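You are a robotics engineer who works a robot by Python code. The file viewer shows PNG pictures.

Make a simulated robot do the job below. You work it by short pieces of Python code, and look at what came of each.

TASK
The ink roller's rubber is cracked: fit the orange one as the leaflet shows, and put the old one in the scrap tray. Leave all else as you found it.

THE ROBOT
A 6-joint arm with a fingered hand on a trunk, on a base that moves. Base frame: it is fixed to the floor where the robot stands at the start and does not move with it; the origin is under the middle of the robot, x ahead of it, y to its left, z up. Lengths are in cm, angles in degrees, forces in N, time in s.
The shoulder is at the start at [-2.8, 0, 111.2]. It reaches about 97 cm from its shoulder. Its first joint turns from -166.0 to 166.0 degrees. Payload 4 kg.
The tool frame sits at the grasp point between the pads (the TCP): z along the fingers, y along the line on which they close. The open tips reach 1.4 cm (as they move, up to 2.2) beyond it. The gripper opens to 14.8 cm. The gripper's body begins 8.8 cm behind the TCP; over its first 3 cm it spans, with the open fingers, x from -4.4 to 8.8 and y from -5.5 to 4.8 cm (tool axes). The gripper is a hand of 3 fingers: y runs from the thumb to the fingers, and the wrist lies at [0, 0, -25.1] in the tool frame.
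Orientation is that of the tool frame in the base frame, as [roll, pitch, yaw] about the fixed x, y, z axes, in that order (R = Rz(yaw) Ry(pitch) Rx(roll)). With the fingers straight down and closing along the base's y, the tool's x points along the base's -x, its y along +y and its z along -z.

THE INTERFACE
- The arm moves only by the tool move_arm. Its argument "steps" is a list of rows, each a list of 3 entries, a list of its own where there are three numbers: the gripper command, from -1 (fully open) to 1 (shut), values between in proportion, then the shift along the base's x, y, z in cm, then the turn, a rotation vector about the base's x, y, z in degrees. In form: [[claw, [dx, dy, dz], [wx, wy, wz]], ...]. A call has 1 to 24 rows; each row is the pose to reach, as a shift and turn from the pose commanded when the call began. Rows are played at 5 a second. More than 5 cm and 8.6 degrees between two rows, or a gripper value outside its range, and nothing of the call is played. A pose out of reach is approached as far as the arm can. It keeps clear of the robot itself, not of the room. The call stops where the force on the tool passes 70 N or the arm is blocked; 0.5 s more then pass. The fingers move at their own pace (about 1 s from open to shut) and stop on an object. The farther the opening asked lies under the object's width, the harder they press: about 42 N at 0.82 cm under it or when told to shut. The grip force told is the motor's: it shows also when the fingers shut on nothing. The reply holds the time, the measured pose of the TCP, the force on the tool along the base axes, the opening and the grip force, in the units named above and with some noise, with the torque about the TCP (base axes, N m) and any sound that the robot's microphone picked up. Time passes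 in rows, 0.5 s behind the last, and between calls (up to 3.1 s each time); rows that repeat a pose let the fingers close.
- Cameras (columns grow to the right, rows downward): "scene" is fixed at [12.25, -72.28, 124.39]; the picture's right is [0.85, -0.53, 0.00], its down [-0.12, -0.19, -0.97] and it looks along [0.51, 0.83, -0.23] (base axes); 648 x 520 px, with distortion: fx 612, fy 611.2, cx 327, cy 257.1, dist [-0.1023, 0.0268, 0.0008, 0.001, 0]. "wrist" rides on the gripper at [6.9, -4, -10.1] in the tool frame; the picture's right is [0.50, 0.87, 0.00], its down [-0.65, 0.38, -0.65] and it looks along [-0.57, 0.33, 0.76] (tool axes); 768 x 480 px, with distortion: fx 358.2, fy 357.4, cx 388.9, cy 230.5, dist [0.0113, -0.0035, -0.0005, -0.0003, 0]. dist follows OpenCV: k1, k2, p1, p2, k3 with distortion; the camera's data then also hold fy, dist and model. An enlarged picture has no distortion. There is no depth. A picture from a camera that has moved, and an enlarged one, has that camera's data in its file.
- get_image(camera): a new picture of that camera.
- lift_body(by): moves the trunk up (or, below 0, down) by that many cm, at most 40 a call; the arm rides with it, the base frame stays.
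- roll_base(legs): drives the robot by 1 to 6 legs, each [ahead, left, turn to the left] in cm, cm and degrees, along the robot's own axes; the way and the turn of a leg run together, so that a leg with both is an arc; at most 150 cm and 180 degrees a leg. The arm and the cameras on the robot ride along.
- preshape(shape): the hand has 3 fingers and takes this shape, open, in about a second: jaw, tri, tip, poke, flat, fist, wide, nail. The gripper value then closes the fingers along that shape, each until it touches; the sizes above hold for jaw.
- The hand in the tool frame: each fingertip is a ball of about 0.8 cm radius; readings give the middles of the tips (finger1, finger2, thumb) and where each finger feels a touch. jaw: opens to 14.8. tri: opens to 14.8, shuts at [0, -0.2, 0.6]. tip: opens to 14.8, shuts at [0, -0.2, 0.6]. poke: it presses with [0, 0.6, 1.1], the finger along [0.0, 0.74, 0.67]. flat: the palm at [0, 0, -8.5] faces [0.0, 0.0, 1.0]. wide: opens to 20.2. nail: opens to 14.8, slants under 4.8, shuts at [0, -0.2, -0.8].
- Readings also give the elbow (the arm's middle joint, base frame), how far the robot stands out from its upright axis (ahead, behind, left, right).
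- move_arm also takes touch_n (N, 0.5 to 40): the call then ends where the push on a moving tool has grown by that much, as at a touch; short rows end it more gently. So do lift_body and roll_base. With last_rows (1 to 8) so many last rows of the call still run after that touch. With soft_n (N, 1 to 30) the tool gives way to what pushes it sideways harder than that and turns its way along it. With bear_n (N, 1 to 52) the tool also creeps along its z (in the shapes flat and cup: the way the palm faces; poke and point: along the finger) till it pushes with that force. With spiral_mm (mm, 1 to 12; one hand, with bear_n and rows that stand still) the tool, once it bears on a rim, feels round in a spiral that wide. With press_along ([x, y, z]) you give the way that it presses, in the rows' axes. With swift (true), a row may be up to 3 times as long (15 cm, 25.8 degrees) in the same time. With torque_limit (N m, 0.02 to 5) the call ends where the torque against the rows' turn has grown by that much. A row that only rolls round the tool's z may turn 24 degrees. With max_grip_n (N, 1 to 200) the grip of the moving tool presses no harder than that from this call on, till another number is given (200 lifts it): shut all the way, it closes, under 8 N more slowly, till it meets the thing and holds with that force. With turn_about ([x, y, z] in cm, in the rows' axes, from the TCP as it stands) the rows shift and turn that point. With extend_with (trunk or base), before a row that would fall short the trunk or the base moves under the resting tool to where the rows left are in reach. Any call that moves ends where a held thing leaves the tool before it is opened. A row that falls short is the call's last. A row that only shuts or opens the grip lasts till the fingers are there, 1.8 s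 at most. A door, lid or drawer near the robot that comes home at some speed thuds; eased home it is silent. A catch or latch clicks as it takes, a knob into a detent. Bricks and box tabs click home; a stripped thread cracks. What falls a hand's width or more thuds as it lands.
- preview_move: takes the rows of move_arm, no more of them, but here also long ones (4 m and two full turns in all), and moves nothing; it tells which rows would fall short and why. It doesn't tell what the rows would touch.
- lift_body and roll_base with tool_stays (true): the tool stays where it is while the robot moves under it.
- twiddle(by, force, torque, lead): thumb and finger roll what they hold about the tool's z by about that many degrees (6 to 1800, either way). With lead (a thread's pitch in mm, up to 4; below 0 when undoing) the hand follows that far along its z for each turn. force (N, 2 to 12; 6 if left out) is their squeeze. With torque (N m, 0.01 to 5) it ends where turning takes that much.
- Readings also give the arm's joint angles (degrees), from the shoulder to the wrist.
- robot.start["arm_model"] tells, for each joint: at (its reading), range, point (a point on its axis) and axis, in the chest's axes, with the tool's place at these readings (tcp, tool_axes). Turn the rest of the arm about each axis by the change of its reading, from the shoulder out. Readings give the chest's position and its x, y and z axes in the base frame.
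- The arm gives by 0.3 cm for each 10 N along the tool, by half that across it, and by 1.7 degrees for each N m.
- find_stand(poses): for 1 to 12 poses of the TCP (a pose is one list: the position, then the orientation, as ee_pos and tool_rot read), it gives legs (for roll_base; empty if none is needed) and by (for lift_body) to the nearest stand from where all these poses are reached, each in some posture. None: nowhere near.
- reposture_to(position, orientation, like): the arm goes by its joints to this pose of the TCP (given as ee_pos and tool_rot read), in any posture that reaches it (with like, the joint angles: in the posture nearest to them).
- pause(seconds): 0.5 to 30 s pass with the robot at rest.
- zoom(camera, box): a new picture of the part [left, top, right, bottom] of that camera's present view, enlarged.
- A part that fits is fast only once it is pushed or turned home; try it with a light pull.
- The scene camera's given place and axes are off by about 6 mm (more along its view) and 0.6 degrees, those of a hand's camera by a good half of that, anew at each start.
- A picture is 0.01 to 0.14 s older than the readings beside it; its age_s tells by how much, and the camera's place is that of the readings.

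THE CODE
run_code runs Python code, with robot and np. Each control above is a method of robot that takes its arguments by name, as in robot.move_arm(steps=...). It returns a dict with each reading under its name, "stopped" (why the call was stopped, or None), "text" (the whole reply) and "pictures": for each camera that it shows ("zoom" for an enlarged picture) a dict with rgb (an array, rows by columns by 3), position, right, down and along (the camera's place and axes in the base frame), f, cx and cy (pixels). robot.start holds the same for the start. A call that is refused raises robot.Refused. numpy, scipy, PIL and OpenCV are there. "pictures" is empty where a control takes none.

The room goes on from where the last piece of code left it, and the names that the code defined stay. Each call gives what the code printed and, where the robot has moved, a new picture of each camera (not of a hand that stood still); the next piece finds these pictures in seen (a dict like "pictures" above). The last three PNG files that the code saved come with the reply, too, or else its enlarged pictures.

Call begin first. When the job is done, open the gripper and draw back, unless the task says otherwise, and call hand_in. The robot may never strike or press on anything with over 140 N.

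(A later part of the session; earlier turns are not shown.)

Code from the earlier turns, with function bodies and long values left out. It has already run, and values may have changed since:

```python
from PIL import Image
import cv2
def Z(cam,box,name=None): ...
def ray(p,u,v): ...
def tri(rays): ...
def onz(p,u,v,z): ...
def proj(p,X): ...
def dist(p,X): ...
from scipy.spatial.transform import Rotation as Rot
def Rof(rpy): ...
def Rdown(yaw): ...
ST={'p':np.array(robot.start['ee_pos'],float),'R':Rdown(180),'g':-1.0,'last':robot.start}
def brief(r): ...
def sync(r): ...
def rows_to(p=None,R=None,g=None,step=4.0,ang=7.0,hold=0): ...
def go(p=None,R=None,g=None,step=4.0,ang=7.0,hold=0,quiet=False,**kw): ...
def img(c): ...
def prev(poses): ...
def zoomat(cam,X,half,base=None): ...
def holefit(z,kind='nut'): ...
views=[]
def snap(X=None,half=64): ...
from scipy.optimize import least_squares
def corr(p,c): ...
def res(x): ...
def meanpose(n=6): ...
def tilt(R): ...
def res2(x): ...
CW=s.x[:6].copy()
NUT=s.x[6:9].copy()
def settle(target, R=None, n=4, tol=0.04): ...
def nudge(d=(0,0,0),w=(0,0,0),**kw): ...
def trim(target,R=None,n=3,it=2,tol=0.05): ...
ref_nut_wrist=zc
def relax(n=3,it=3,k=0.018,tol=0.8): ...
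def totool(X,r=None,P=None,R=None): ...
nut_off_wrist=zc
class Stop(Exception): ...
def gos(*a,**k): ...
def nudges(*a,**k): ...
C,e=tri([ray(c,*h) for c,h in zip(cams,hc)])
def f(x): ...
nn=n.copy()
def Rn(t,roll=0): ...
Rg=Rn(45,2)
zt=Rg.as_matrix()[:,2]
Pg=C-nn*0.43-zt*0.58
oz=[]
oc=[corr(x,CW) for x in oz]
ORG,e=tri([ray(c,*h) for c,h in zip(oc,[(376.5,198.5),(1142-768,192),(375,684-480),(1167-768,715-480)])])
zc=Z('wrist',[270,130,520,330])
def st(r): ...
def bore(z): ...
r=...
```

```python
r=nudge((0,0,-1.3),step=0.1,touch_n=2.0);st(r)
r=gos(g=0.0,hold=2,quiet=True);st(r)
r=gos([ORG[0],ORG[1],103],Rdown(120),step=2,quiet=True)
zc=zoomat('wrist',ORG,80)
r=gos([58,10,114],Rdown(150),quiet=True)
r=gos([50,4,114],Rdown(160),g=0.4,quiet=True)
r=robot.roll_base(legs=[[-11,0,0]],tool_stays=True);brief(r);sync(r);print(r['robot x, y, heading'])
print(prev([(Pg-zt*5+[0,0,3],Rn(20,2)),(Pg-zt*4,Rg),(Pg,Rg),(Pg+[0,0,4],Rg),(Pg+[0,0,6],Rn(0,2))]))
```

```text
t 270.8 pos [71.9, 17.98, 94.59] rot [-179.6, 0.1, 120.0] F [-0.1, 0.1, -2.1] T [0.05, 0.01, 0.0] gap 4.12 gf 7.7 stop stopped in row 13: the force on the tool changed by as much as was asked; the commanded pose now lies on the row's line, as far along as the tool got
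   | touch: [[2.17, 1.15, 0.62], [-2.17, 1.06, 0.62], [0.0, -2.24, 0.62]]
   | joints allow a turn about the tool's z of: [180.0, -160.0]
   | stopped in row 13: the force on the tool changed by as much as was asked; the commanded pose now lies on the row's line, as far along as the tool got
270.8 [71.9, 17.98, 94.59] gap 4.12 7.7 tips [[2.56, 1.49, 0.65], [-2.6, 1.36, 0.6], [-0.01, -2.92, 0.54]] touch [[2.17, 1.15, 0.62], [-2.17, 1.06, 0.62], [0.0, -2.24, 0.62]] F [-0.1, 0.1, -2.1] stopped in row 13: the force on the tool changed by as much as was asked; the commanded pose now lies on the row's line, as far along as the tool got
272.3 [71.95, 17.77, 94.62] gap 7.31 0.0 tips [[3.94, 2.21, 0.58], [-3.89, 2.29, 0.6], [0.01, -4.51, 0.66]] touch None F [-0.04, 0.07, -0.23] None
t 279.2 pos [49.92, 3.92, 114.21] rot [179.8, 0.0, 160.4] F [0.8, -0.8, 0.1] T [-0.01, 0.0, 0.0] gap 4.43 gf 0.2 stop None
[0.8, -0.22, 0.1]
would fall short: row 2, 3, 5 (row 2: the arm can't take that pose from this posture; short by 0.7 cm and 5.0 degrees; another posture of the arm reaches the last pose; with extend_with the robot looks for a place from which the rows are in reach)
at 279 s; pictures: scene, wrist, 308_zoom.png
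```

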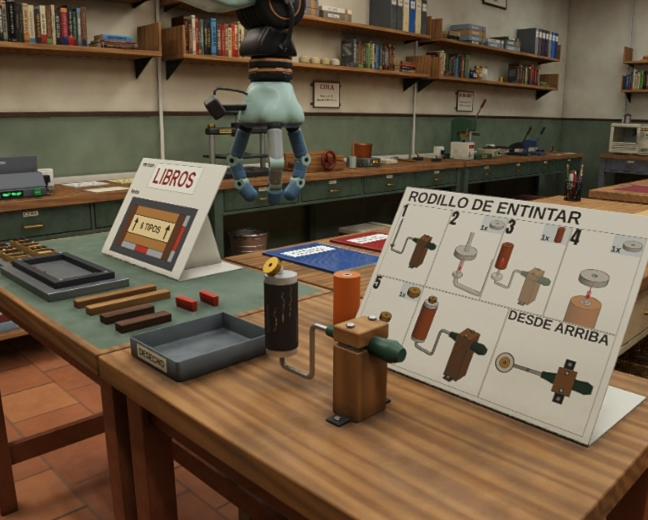

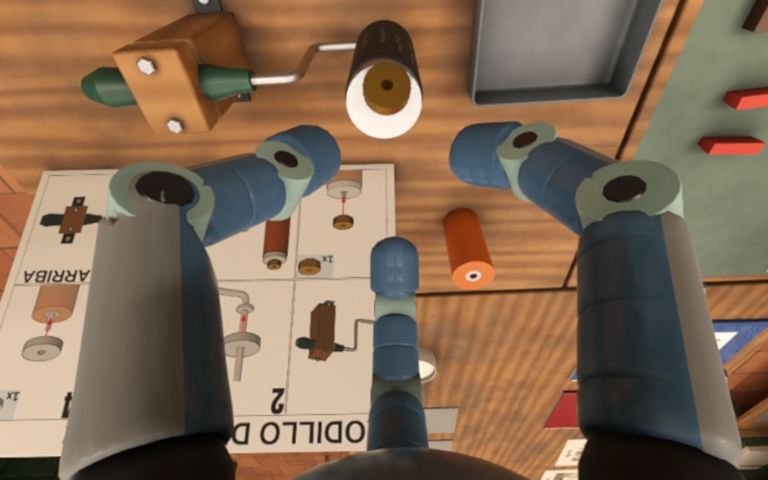

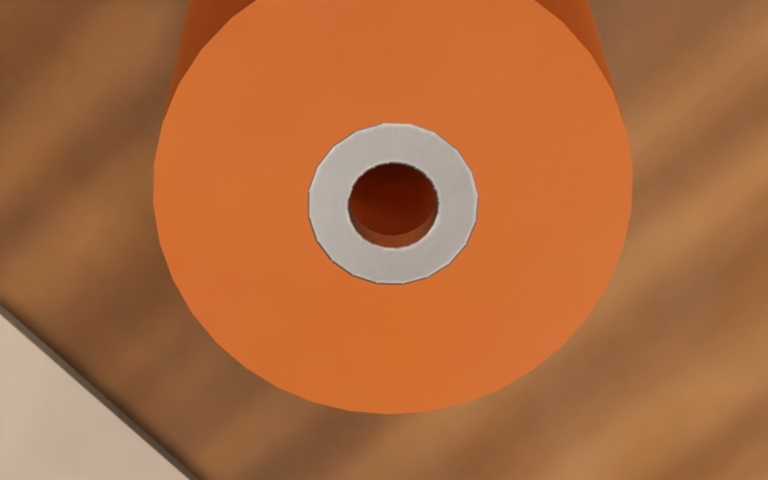

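```python
AM=robot.start['arm_model']
def fk(q,cp,ca):
    T=np.eye(4)
    for i in range(7):
        a=np.array(AM['axis'][i]);
        if np.linalg.norm(a)<0.5: continue
        Rm_=Rot.from_rotvec(a/np.linalg.norm(a)*(q[i]-AM['at'][i]),degrees=True).as_matrix();pt=np.array(AM['point'][i])
        M=np.eye(4);M[:3,:3]=Rm_;M[:3,3]=pt-Rm_@pt;T=T@M
    A=np.array(ca).T
    p=np.array(cp)+A@(T[:3,:3]@np.array(AM['tcp'])+T[:3,3]);R=A@T[:3,:3]@np.array(AM['tool_axes']).T
    return p,Rot.from_matrix(R)
def ik(P,R,q0,cp,ca):
    def f(q):
        p,RR=fk(q,cp,ca);return np.r_[p-P,(RR*R.inv()).as_rotvec(degrees=True)*0.3,(q-q0)*1e-3]
    s_=least_squares(f,q0);return s_.x,np.linalg.norm(s_.fun[:6])
L=ST['last']=r
print(fk(r['joint angles'],r['chest position'],r['chest axes'])[0],r['ee_pos'])
for d in ([0,0,0],[0,0,-10],[0,0,-18],[-8,0,-10],[0,12,0],[0,12,-10],[0,-15,0],[0,-20,-10],[-8,0,-18]):
    q=np.array(r['joint angles'],float);cp=np.array(r['chest position'])+d;out=[]
    for P,R in [(Pg+[0,0,7],Rn(0,2)),(Pg+[-1,0,6],Rn(15,2)),(Pg+[-2,0,5],Rn(30,2)),(Pg-zt*4,Rg),(Pg,Rg)]:
        q,e=ik(P,R,q,cp,r['chest axes']);out.append(q.round(0).tolist())
    print(d,out[0],out[2],out[3],out[4],round(e,2))
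```

```text
[ 49.92050541   3.87642803 114.01210295] [49.92, 3.92, 114.21]
[0, 0, 0] [-4.0, 14.0, 0.0, 88.0, -1.0, 70.0, -66.0] [-3.0, -4.0, 0.0, 122.0, 6.0, 24.0, -72.0] [-1.0, -5.0, 0.0, 137.0, -46.0, -7.0, -22.0] [-2.0, 2.0, 0.0, 134.0, -26.0, -10.0, -41.0] 0.0
[0, 0, -10] [-4.0, 12.0, 0.0, 74.0, -1.0, 85.0, -66.0] [-3.0, -9.0, 0.0, 111.0, 3.0, 40.0, -69.0] [-1.0, -15.0, 0.0, 128.0, 18.0, 15.0, -84.0] [-2.0, -9.0, -0.0, 126.0, 24.0, 10.0, -90.0] 0.0
[0, 0, -18] [-4.0, 14.0, 0.0, 57.0, -1.0, 100.0, -66.0] [-3.0, -11.0, 0.0, 99.0, 3.0, 54.0, -68.0] [-1.0, -19.0, 0.0, 117.0, 10.0, 29.0, -75.0] [-2.0, -14.0, 0.0, 117.0, 10.0, 24.0, -76.0] 0.0
[-8, 0, -10] [-4.0, 28.0, -0.0, 49.0, -1.0, 95.0, -66.0] [-2.0, 3.0, 0.0, 97.0, 4.0, 43.0, -70.0] [-1.0, -3.0, 0.0, 115.0, 18.0, 16.0, -84.0] [-1.0, 2.0, 0.0, 112.0, 21.0, 13.0, -87.0] 0.0
[0, 12, 0] [10.0, 15.0, -0.0, 87.0, 2.0, 70.0, -81.0] [17.0, -1.0, -0.0, 120.0, 30.0, 29.0, -110.0] [22.0, -2.0, 0.0, 134.0, 92.0, 23.0, -174.0] [19.0, 4.0, 0.0, 131.0, 104.0, 21.0, -185.0] 0.0
[0, 12, -10] [11.0, 13.0, -0.0, 73.0, 2.0, 86.0, -81.0] [18.0, -7.0, 0.0, 109.0, 21.0, 45.0, -99.0] [23.0, -12.0, 0.0, 125.0, 55.0, 29.0, -134.0] [20.0, -6.0, 0.0, 123.0, 61.0, 25.0, -139.0] 0.0
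[0, -15, 0] [-21.0, 19.0, 0.0, 81.0, -3.0, 72.0, -48.0] [-26.0, 2.0, 0.0, 116.0, -26.0, 28.0, -24.0] [-28.0, 1.0, 0.0, 131.0, -98.0, 17.0, 48.0] [-27.0, 7.0, 0.0, 127.0, -111.0, 17.0, 60.0] 0.0
[0, -20, -10] [-27.0, 22.0, -0.0, 60.0, -4.0, 91.0, -43.0] [-34.0, 1.0, -0.0, 100.0, -23.0, 46.0, -25.0] [-37.0, -4.0, -0.0, 118.0, -55.0, 29.0, 7.0] [-35.0, 1.0, -0.0, 116.0, -60.0, 25.0, 12.0] 0.0
[-8, 0, -18] [-4.0, 40.0, 0.0, 12.0, -1.0, 118.0, -67.0] [-3.0, 2.0, 0.0, 85.0, 3.0, 56.0, -69.0] [-1.0, -7.0, 0.0, 105.0, 10.0, 29.0, -76.0] [-1.0, -2.0, 0.0, 104.0, 11.0, 25.0, -76.0] 0.0
at 279 s; pictures: none, as the robot has not moved
```

```python
r=robot.lift_body(by=-14,tool_stays=True,touch_n=10);print(r['text']);sync(r)
path=[(Pg+[0,0,7],Rn(0,2)),(Pg+[-1,0,6],Rn(15,2)),(Pg+[-2,0,5],Rn(30,2)),(Pg-zt*4,Rg),(Pg,Rg),(Pg+[0,0,4],Rg),(Pg+[0,0,5],Rn(0,2))]
print(prev(path))
q=np.array(r['joint angles'],float)
for P,R in path:
    q,e=ik(P,R,q,r['chest position'],r['chest axes']);print(q.round(0),round(e,2))
```

```text
time: 288.4
ee_pos: [49.85, 3.92, 114.27]
tool_rot: [179.8, 0.0, 160.4]
force: [0.2, -0.5, -0.8]
ft_torque: [0.0, -0.03, -0.01]
finger_gap: 4.43
finger_force: 0.1
shape: tip
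fingertips: [[2.62, 1.48, 0.6], [-2.52, 1.46, 0.54], [0.01, -2.95, 0.64]]
joint angles: [-5.0, 13.2, 0.0, 55.3, -1.0, 99.6, -65.4]
elbow: [16.52, 0.92, 129.64]
trunk travel left (down, up): [-12.3, 19.4]
robot x, y, heading: [0.78, -0.22, 0.1]
stands out: [56.0, 31.7, 33.5, 26.0]
chest position: [-5.69, 0.1, 97.99]
chest axes: [[0.9785, 0.0039, -0.2063], [-0.004, 1.0, 0.0], [0.2063, 0.0008, 0.9785]]
every row is in reach
[ -4.  11.   0.  65.  -1.  93. -66.] 0.0
[ -4.  -2.   0.  86.   0.  69. -67.] 0.0
[ -3. -13.   0. 104.   3.  47. -69.] 0.0
[ -1. -20.   0. 122.  13.  22. -80.] 0.0
[ -2. -14.   0. 121.  15.  17. -81.] 0.0
[ -2. -16.   0. 116.  11.  24. -77.] 0.0
[ -4.  10.   0.  69.  -1.  89. -66.] 0.0
at 288 s; pictures: scene, wrist
```

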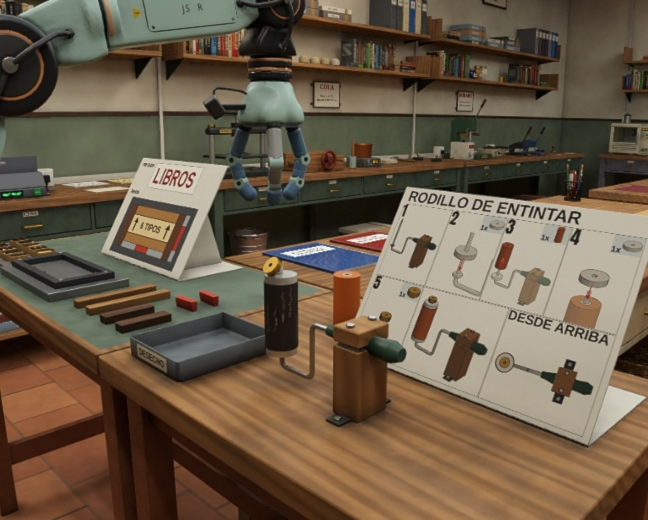

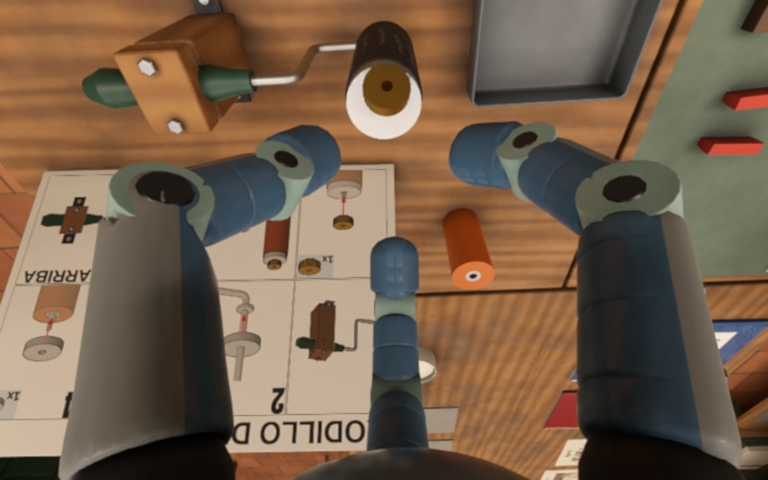

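```python
r=gos(Pg+[-1,0,8],Rn(10,2),g=0.47,quiet=True)
r=gos(Pg+[-3,0,6],Rn(32,2),ang=5,quiet=True)
r=gos(Pg-zt*4,Rg,step=1.5,ang=4,hold=2)
P,Rm,F=trim(Pg-zt*4,Rg,it=2);print(Pg-zt*4,(Rm*Rg.inv()).as_rotvec(degrees=True).round(2),ST['last']['fingertips'],ST['last']['finger_gap'])
def overlay(z,pts,col=(0,255,0),im=None):
    im=z['rgb'].copy() if im is None else im
    for u,v in proj(z,pts): cv2.circle(im,(int(round(u)),int(round(v))),2,col,-1)
    return im
def circ(c,nrm,rad,k=36):
    nrm=np.array(nrm,float);a=np.cross(nrm,[0,1,0]);a/=np.linalg.norm(a);b_=np.cross(nrm,a);t=np.linspace(0,2*np.pi,k,endpoint=False)
    return np.array(c)+rad*(np.outer(np.cos(t),a)+np.outer(np.sin(t),b_))
z=corr(zoomat('wrist',C,80),CW)
Image.fromarray(overlay(z,np.vstack([circ(C,nn,1.36),circ(C,nn,0.335,12),circ([51.05,3.69,102.05],[0,0,1],2.31)]))).save('a.png')
Image.fromarray(Z('scene',[210,215,318,302])['rgb']).save('b.png')
```

```text
t 292.0 pos [46.54, 3.21, 106.34] rot [154.9, 38.4, 151.5] F [0.1, 0.3, 1.1] T [-0.02, 0.0, 0.0] gap 3.75 gf 0.0 stop None
   | mean force: [-0.17, -0.29, -0.26]
   | joints allow a turn about the tool's z of: [250.0, -90.0]
at [ 46.51   3.17 106.78] tilt [40.16  5.84] yaw 151.0 F [-0.37  0.23 -0.07]
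[ 46.48370815   3.20785973 106.7223618 ] [ 0.19 -0.07 -0.22] [[2.4, 1.28, 0.59], [-2.42, 1.46, 0.52], [-0.09, -2.77, 0.63]] 3.75
at 298 s; pictures: scene, wrist, a.png, b.png
```

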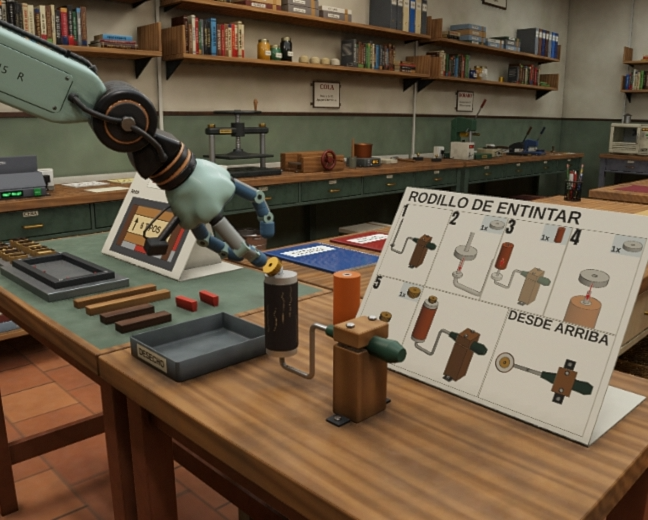

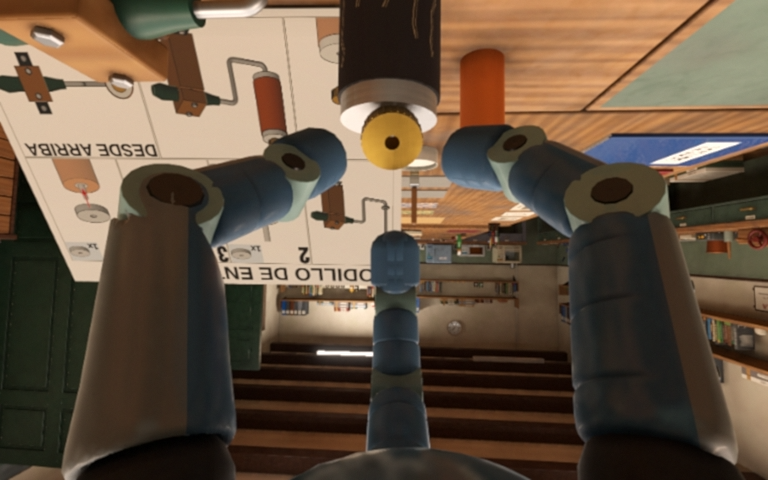

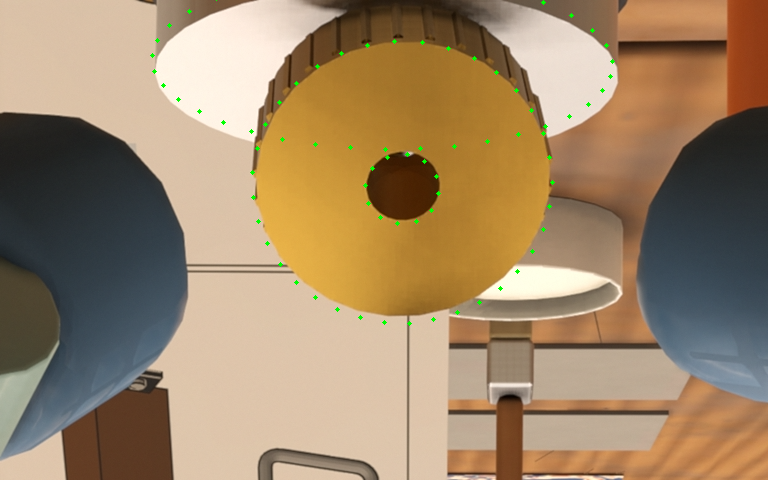

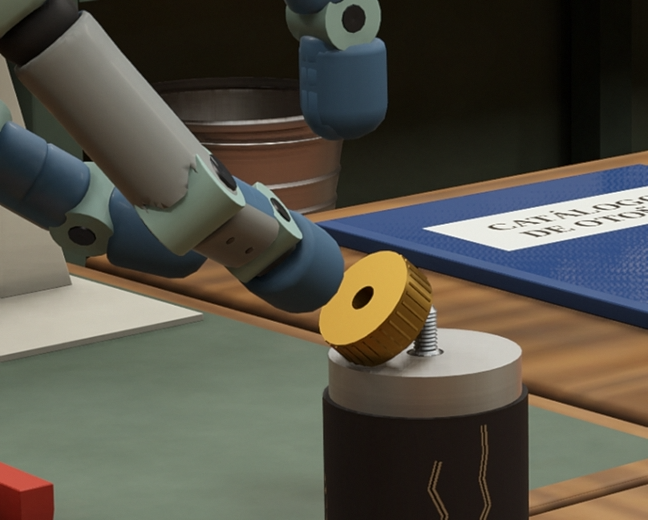

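```python
r=nudges(zt*2.5,step=0.5,touch_n=2.5,quiet=True,hold=1)
P,Rm,F=trim(Pg-zt*1.5,Rg,it=2,tol=0.07)
r=nudge(Pg-P,step=0.15,touch_n=2.0,hold=1)
P,Rm,F=meanpose(3);print(P-Pg,F,ST['last'].get('touch'))
z=corr(Z('wrist',[300,130,490,250]),CW)
Image.fromarray(overlay(z,np.vstack([circ(C,nn,1.36),circ(C,nn,0.335,12)]))).save('a.png')
Image.fromarray(Z('scene',[210,215,318,302])['rgb']).save('b.png')
```

```text
at [ 48.23   3.44 104.95] tilt [40.22  5.81] yaw 151.0 F [ 0.17  0.2  -0.5 ]
t 303.7 pos [49.28, 3.67, 103.8] rot [154.6, 38.7, 151.0] F [0.4, -0.3, 0.2] T [0.04, -0.01, 0.0] gap 3.75 gf 0.1 stop None
   | joints allow a turn about the tool's z of: [250.0, -90.0]
[-0.00237478  0.04958195 -0.09393467] [-0.13333333 -0.23333333 -0.2       ] None
at 305 s; pictures: scene, wrist, a.png, b.png
```

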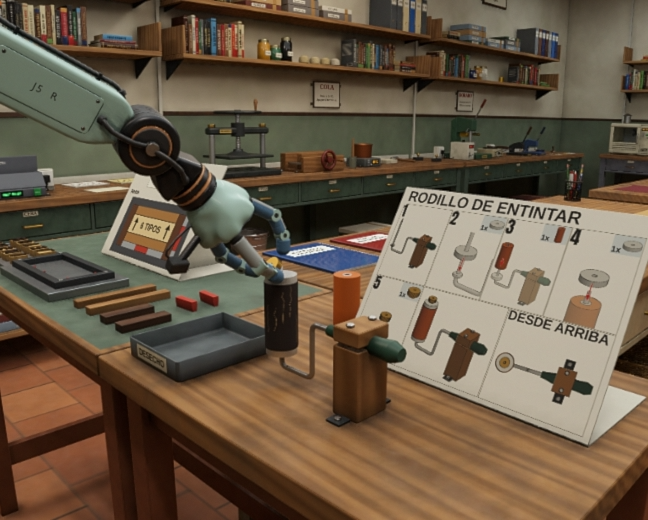

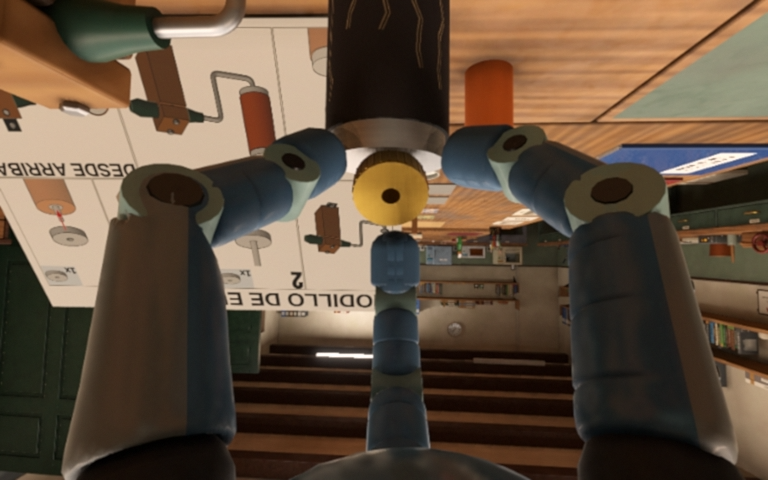

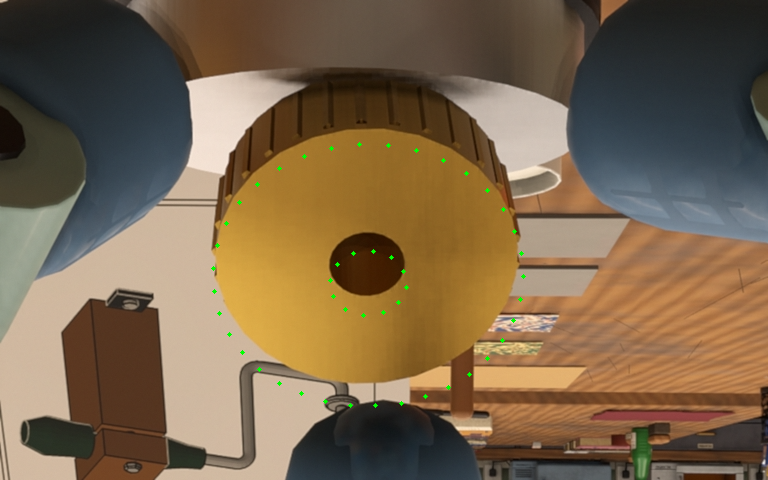

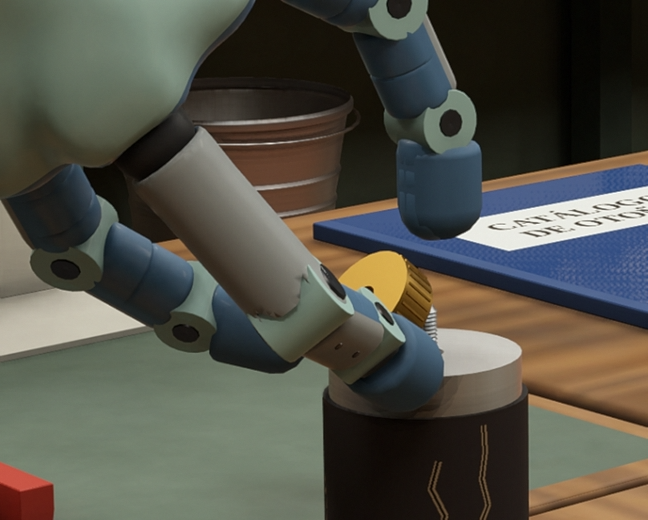

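```python
# camera in the tool frame (nominal + calibrated correction)
def camtool():
    Ps=[];Bs=[]
    for v in views:
        R=Rof(v['r']['tool_rot']);B=np.stack([v['p']['right'],v['p']['down'],v['p']['along']],1)
        Ps.append(R.inv().apply(v['p']['position']-np.array(v['r']['ee_pos'])));Bs.append(R.inv().as_matrix()@B)
    return np.mean(Ps,0),Rot.from_matrix(np.array(Bs)).mean().as_matrix()
CP,CB=camtool();print(CP,CB.T.round(4))
def intool(z):
    q=dict(z);q['position']=CP;q['right'],q['down'],q['along']=CB.T
    return corr(q,CW)
def facepts(z,seed,tol=28):
    im=cv2.GaussianBlur(z['rgb'],(3,3),0).astype(float)
    c=np.array(seed,float);pts=[]
    for a in np.linspace(0,2*np.pi,90,endpoint=False):
        d=np.array([np.cos(a),np.sin(a)]);rs=np.arange(60,200,0.5);xy=c+np.outer(rs,d)
        if xy[:,0].min()<1 or xy[:,1].min()<1 or xy[:,0].max()>im.shape[1]-2 or xy[:,1].max()>im.shape[0]-2: 
            ok=(xy[:,0]>1)&(xy[:,1]>1)&(xy[:,0]<im.shape[1]-2)&(xy[:,1]<im.shape[0]-2);xy=xy[ok]
        if len(xy)<20: continue
        v=cv2.remap(im.astype(np.float32),xy[None,:,0].astype(np.float32),xy[None,:,1].astype(np.float32),cv2.INTER_LINEAR)[0]
        g=np.linalg.norm(v[6:]-v[:-6],axis=1);i=np.argmax(g>tol)
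        if g[i]>tol:
            j=i+np.argmax(g[i:i+8]);pts.append(xy[j+3])
    return np.array(pts)
def fitcirc(q,pts,c0,n0,rad,free_n=False,free_r=False,fix_c=None):
    rays=[ray(q,*p) for p in pts];O=np.array([r[0] for r in rays]);Dd=np.array([r[1] for r in rays])
    n0=np.array(n0,float);a=np.cross(n0,[0,1,0]);a/=np.linalg.norm(a);b_=np.cross(n0,a)
    def un(x):
        n=n0+(x[3]*a+x[4]*b_ if free_n else 0);return x[:3],n/np.linalg.norm(n),rad+(x[5] if free_r else 0)
    def f(x):
        c,n,rr=un(x);X=O+Dd*(((c-O)@n)/(Dd@n))[:,None]
        return np.r_[(np.linalg.norm(X-c,axis=1)-rr)/0.01,x[3:]*1e-2,[] if fix_c is None else (x[2]-fix_c)*1e3]
    s_=least_squares(f,np.r_[c0,0,0,0],loss='cauchy');return (*un(s_.x),np.median(np.abs(s_.fun[:len(pts)]))*0.01)
RR=[]
for v in views[:10]:
    q=corr(v['z'],CW);pts=facepts(v['z'],v['e'][0]);RR.append(fitcirc(q,pts,NUT,[0,0,1],1.33,free_r=True,fix_c=NUT[2])[2])
print(np.round(RR,3));RN=np.mean(RR)
z=Z('wrist',[300,130,490,250]);q=intool(z);pts=facepts(z,(367,262))
print(fitcirc(q,pts,[0,0,0.1],[0,0,-1],RN,free_n=True))
print('planned',Rg.inv().apply(C-Pg),Rg.inv().apply(nn))
q=intool(ref_nut_wrist);pts=facepts(ref_nut_wrist,(380,250));print('first grip',fitcirc(q,pts,[0,0,0.1],[0,0,-1],RN))
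q=intool(nut_off_wrist);pts=facepts(nut_off_wrist,(377,248));print('off grip',fitcirc(q,pts,[0,0,0.1],[0,0,-1],RN,free_n=True))
```

```text
[  6.86977559  -3.98901494 -10.0214169 ] [[ 5.000e-01  8.660e-01 -2.000e-04]
 [-6.555e-01  3.783e-01 -6.536e-01]
 [-5.659e-01  3.270e-01  7.568e-01]]
[1.327 1.334 1.327 1.33  1.332 1.32  1.324 1.324 1.333 1.326]
(array([ 0.06649899, -0.17163169,  0.34606696]), array([ 0.04902097, -0.00119692, -0.99879703]), np.float64(1.3278445358590325), np.float64(0.0030912375052407626))
planned [ 0.02315171 -0.01230998  0.15080021] [ 0.05384119 -0.02862787 -0.99813905]
first grip (array([-0.04915171,  0.02087147,  0.18342517]), array([ 0.,  0., -1.]), np.float64(1.3278445358590325), np.float64(0.004497629999784536))
off grip (array([-0.04067168, -0.01319484,  0.16942793]), array([-0.00261603, -0.01626474, -0.9998643 ]), np.float64(1.3278445358590325), np.float64(0.0033831569069743272))
at 305 s; pictures: 346_zoom.png
```

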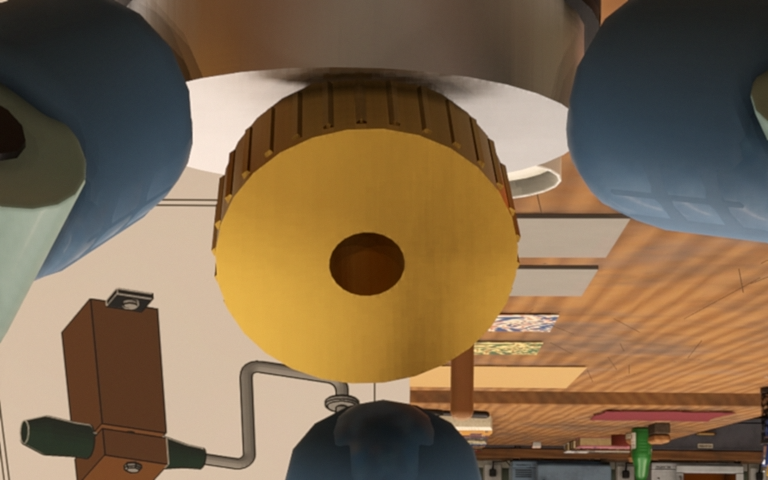

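```python
def nutintool(n0=(0,0,-1),box=[300,130,490,250],c0=(0,0,0.15)):
    z=Z('wrist',box);q=intool(z);e=holefit(z)
    seed=e[0] if e is not None else proj(q,c0)[0]
    pts=facepts(z,seed);c,n_,_,err=fitcirc(q,pts,c0,n0,RN,free_n=True)
    print('nut in tool',c.round(2),'tilt',np.degrees(n_[:2]).round(1),'err',round(err,4))
    return c,n_
want=np.array([0.0,0.0,0.13])
for i in range(4):
    c,n_=nutintool();d=c-want
    if np.abs(d).max()<0.06: break
    r=nudge(ST['R'].apply(d*0.85),step=0.1,touch_n=2.0,hold=1,quiet=True);st(r)
    if r['stopped'] or r.get('touch'): break
c,n_=nutintool()
zs=Z('scene',[210,215,318,302])
```

```text
nut in tool [ 0.07 -0.17  0.34] tilt [ 2.8 -0.2] err 0.0028
306.2 [49.34, 3.6, 103.7] gap 3.75 0.0 tips [[2.4, 1.28, 0.59], [-2.42, 1.46, 0.52], [-0.09, -2.77, 0.63]] touch None F [-0.4, -0.2, 0.1] None
nut in tool [-0.01  0.05  0.15] tilt [ 2.8 -0.2] err 0.0029
nut in tool [-0.01  0.05  0.15] tilt [ 2.8 -0.2] err 0.0028
at 306 s; pictures: scene, wrist, 349_zoom.png, 350_zoom.png, 351_zoom.png
```

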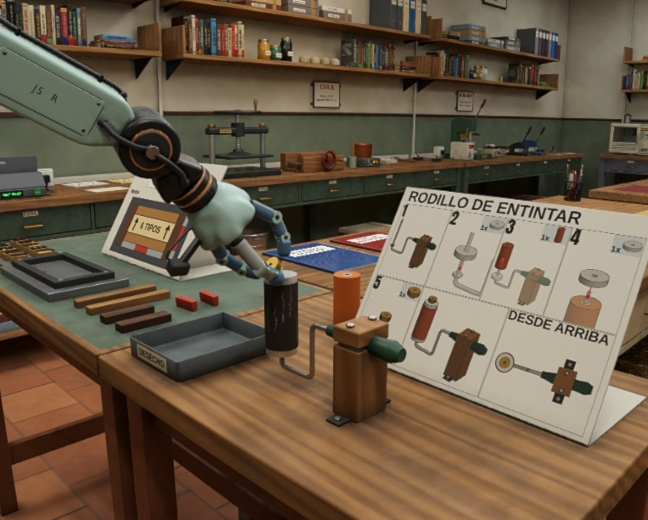

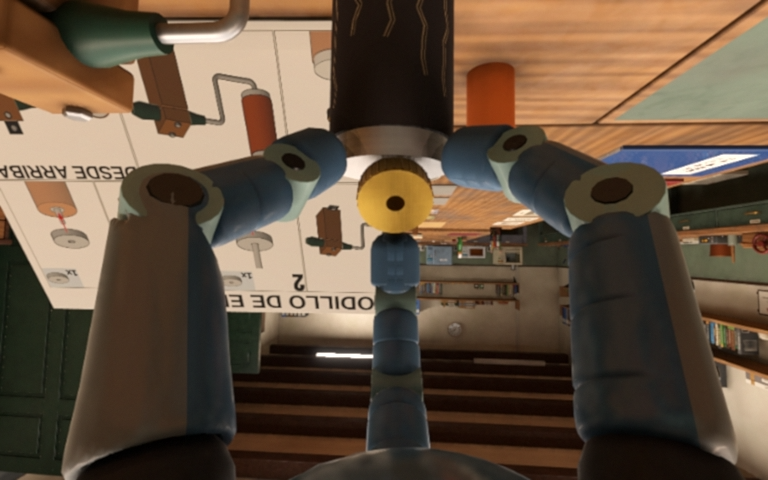

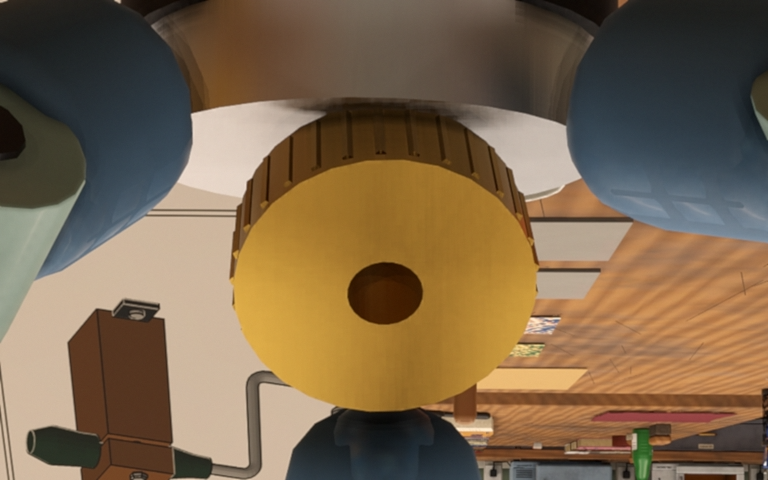

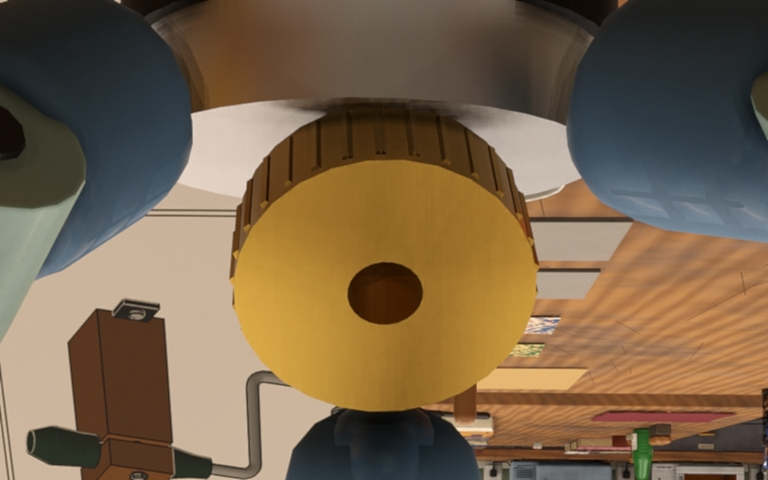

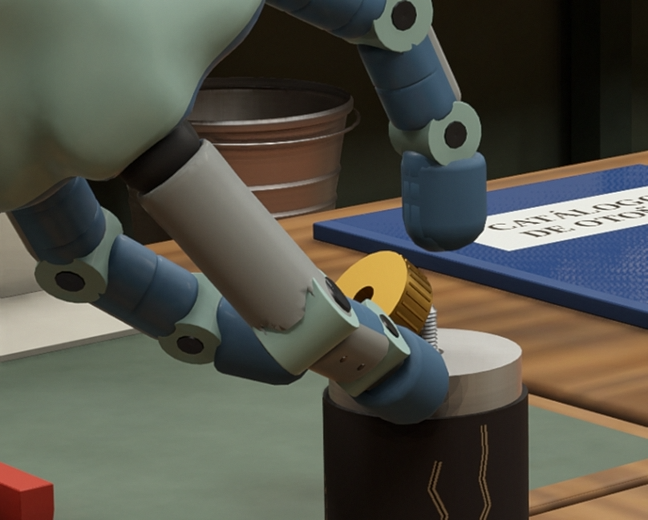

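```python
r=go(g=1.0,hold=4,max_grip_n=5,quiet=True);st(r)
r=robot.pause(seconds=1.5);st(r)
c,n_=nutintool()
zs=Z('scene',[210,215,318,302])
```

```text
308.1 [49.21, 3.49, 103.77] gap 1.88 5.5 tips [[1.72, 0.89, 0.7], [-1.68, 0.98, 0.76], [0.03, -1.79, 0.62]] touch [[1.32, 0.67, 0.98], [-1.14, 0.73, 0.74], [-0.05, -1.4, 0.81]] F [-1.66, 0.25, 0.37] None
309.6 [49.21, 3.49, 103.77] gap 1.9 4.8 tips [[1.72, 0.89, 0.7], [-1.66, 0.93, 0.6], [0.03, -1.79, 0.62]] touch [[1.29, 0.65, 0.87], [-1.13, 0.66, 0.73], [-0.1, -1.42, 0.82]] F [-2.38, 0.58, -0.16] None
nut in tool [0.02 0.1  0.16] tilt [ 2.1 -0.2] err 0.0036
at 310 s; pictures: scene, wrist, 355_zoom.png, 356_zoom.png
```

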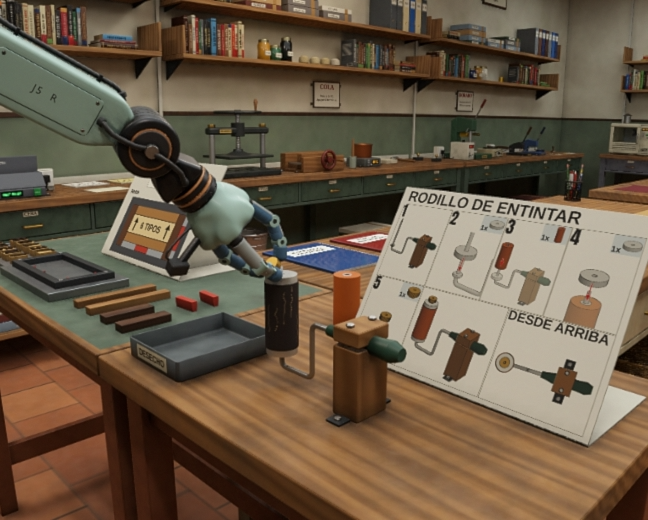

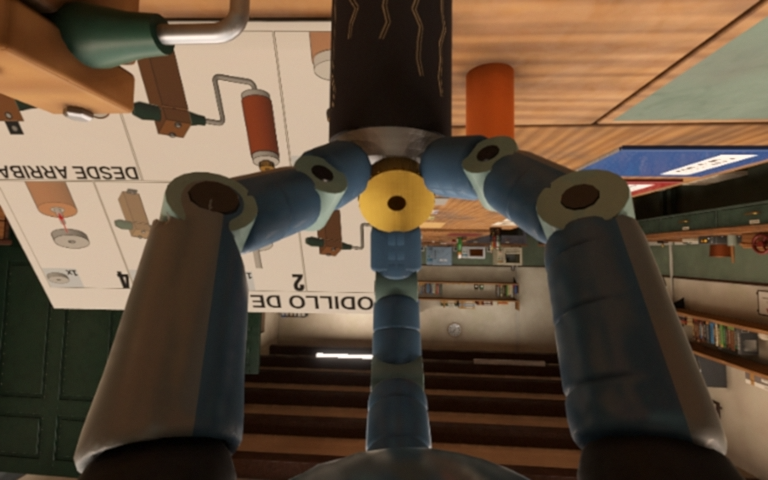

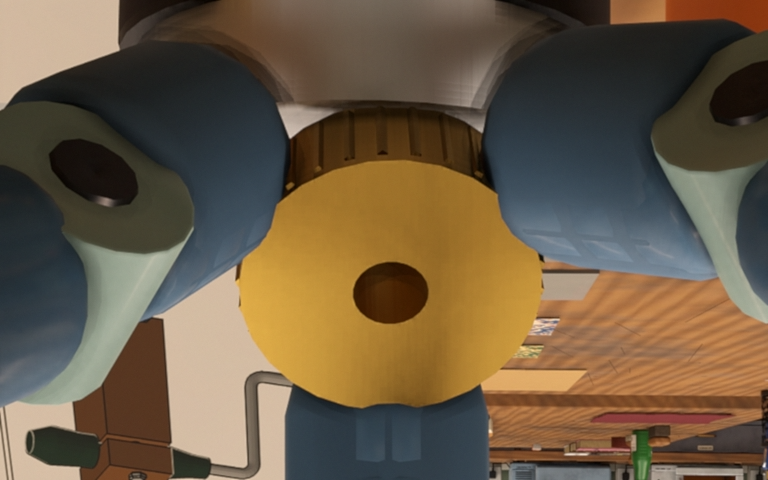

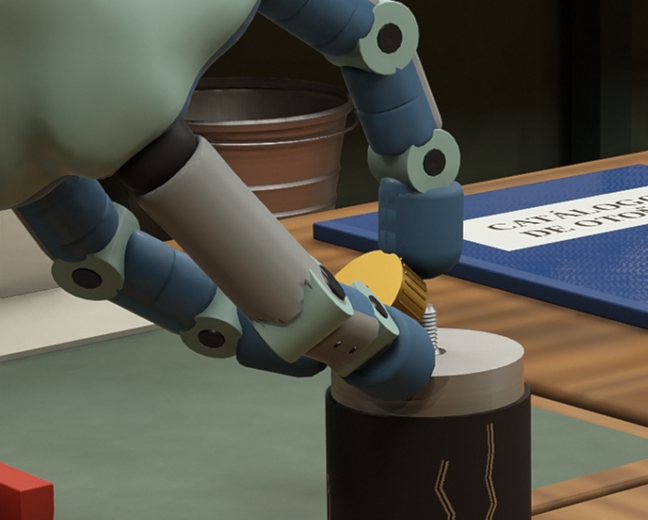

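```python
r=nudges((-0.08,0,0.14),step=0.08,quiet=True,hold=1);st(r);nutintool()
r=nudges((-0.04,0,0.16),step=0.08,quiet=True,hold=1);st(r);nutintool()
for i in range(2):
    r=robot.pause(seconds=1.5);st(r);nutintool()
zs=Z('scene',[210,215,318,302])
```

```text
310.5 [49.26, 3.63, 103.88] gap 1.94 5.1 tips [[1.59, 0.9, 0.53], [-1.65, 0.9, 0.67], [0.02, -1.93, 0.57]] touch [[1.09, 0.73, 0.68], [-1.07, 0.74, 0.68], [-0.09, -1.27, 0.73]] F [-0.7, 1.1, -1.2] None
nut in tool [-0.04  0.08  0.15] tilt [ 1.3 -1.2] err 0.0033
311.4 [49.25, 3.64, 103.98] gap 1.95 5.2 tips [[1.51, 0.97, 0.61], [-1.65, 0.9, 0.67], [0.0, -1.74, 0.56]] touch [[1.18, 0.91, 0.54], [-1.05, 0.62, 0.64], [-0.07, -1.3, 0.61]] F [-0.5, 0.4, -0.3] None
nut in tool [-0.05  0.08  0.14] tilt [ 1.  -1.4] err 0.0042
312.9 [49.22, 3.64, 104.08] gap 1.92 4.5 tips [[1.6, 0.9, 0.57], [-1.62, 1.01, 0.63], [0.0, -1.74, 0.56]] touch [[1.09, 0.83, 0.65], [-1.15, 0.68, 0.75], [-0.19, -1.3, 0.58]] F [0.1, -0.05, -0.5] None
nut in tool [-0.03  0.12  0.15] tilt [ 1.8 -0.2] err 0.004
314.4 [49.22, 3.64, 104.08] gap 1.92 5.0 tips [[1.6, 0.9, 0.57], [-1.62, 1.01, 0.63], [0.0, -1.74, 0.56]] touch [[1.11, 0.83, 0.6], [-1.06, 0.7, 0.67], [-0.18, -1.29, 0.53]] F [0.11, 0.2, -0.59] None
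nut in tool [-0.03  0.12  0.15] tilt [ 1.8 -0.1] err 0.0033
at 314 s; pictures: scene, wrist, 363_zoom.png, 365_zoom.png, 366_zoom.png
```

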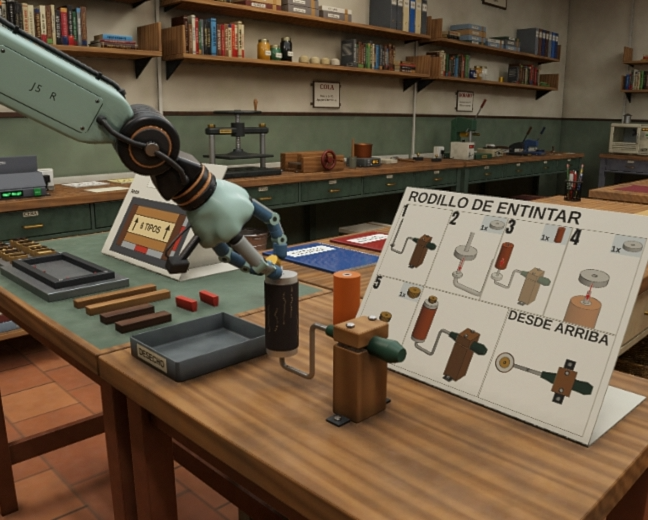

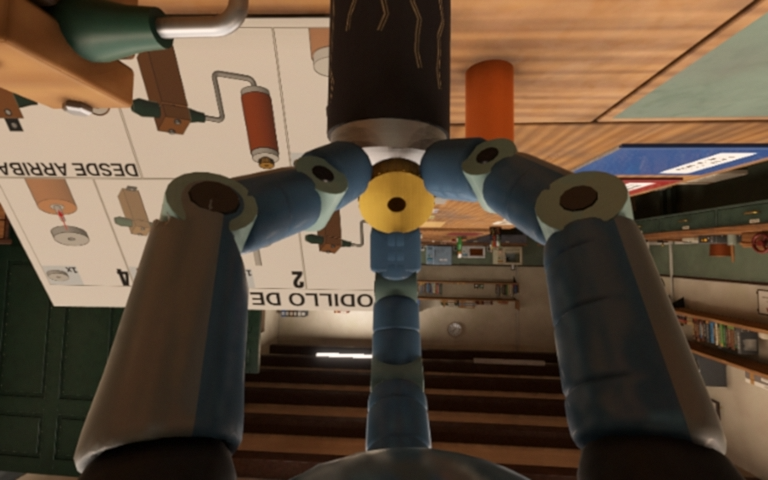

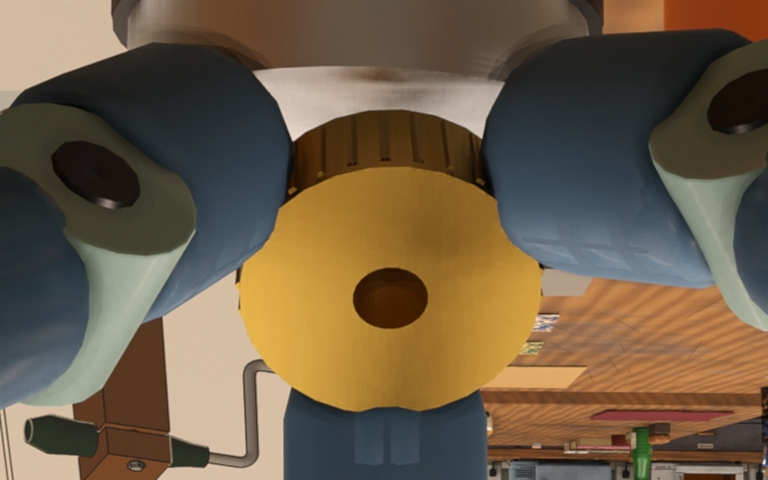

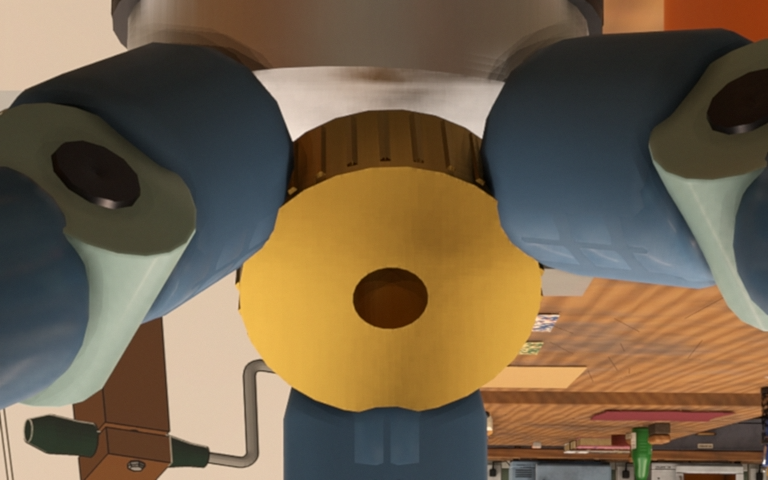

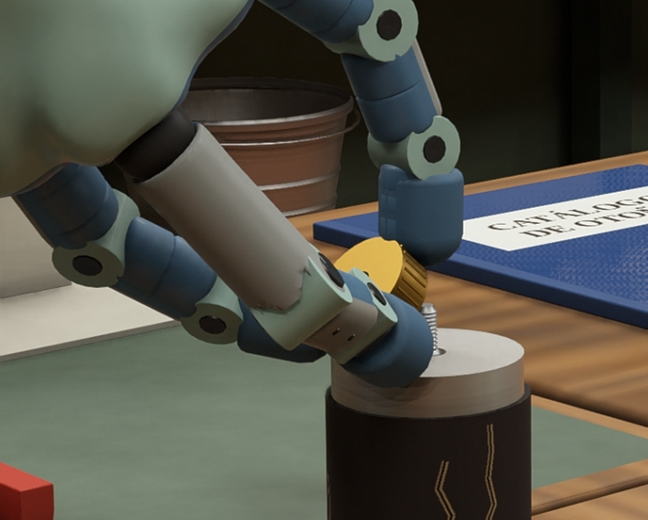

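```python
path=[(ST['p']+[-0.5,0,2],ST['R']),([46,-3,106],Rn(25,2)),([45,-12,104],Rn(5,2)),([47,-28,100],Rdown(160)),([47,-28,87.3],Rdown(160))]
print(prev(path))
r=gos(*path[0],step=0.5,quiet=True);st(r);nutintool()
r=gos(*path[1],step=1.5,ang=4,quiet=True);st(r);nutintool()
r=gos(*path[2],step=1.5,ang=4,quiet=True);st(r);nutintool()
r=gos(*path[3],step=2,ang=4,quiet=True);st(r);nutintool()
r=gos([47,-28,89],Rdown(160),step=1.5,quiet=True,touch_n=3);st(r);nutintool()
S2=img('scene');zs=zoomat('scene',[47,-28,88],54,base=S2)
```

```text
every row is in reach
315.8 [48.76, 3.55, 106.14] gap 1.92 5.0 tips [[1.6, 0.9, 0.57], [-1.62, 1.01, 0.63], [0.0, -1.74, 0.56]] touch [[1.02, 0.84, 0.61], [-1.1, 0.75, 0.69], [-0.16, -1.41, 0.57]] F [-0.2, -0.7, -0.2] None
nut in tool [-0.03  0.11  0.14] tilt [ 1.7 -0.1] err 0.0044
317.4 [46.05, -2.88, 105.67] gap 1.92 4.8 tips [[1.6, 0.9, 0.57], [-1.55, 0.94, 0.65], [0.0, -1.74, 0.56]] touch [[0.99, 0.86, 0.56], [-1.08, 0.75, 0.73], [-0.2, -1.31, 0.63]] F [0.2, 0.8, -0.7] None
nut in tool [-0.04  0.12  0.16] tilt [ 1.7 -0. ] err 0.0034
319.3 [45.06, -12.05, 103.92] gap 1.94 5.5 tips [[1.6, 0.9, 0.57], [-1.62, 1.04, 0.6], [0.0, -1.74, 0.56]] touch [[1.09, 0.71, 0.54], [-1.17, 0.67, 0.58], [-0.16, -1.3, 0.63]] F [0.1, 0.6, -0.5] None
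nut in tool [-0.01  0.11  0.12] tilt [ 2.4 -0.3] err 0.0031
321.5 [47.15, -28.03, 99.92] gap 1.94 4.9 tips [[1.6, 0.9, 0.57], [-1.62, 1.04, 0.6], [0.0, -1.74, 0.56]] touch [[1.05, 0.8, 0.61], [-1.09, 0.69, 0.53], [-0.14, -1.35, 0.58]] F [-0.2, -0.4, -0.6] None
nut in tool [-0.02  0.12  0.14] tilt [ 2.6 -0.3] err 0.0029
326.2 [47.04, -28.04, 88.93] gap 1.94 5.1 tips [[1.6, 0.9, 0.57], [-1.62, 1.04, 0.6], [0.0, -1.74, 0.56]] touch [[0.94, 0.8, 0.61], [-1.12, 0.73, 0.6], [-0.21, -1.27, 0.56]] F [0.6, 0.0, -0.4] None
nut in tool [-0.02  0.12  0.13] tilt [ 2.5 -0.3] err 0.0029
at 326 s; pictures: scene, wrist, 376_zoom.png, 378_zoom.png, 380_zoom.png
```

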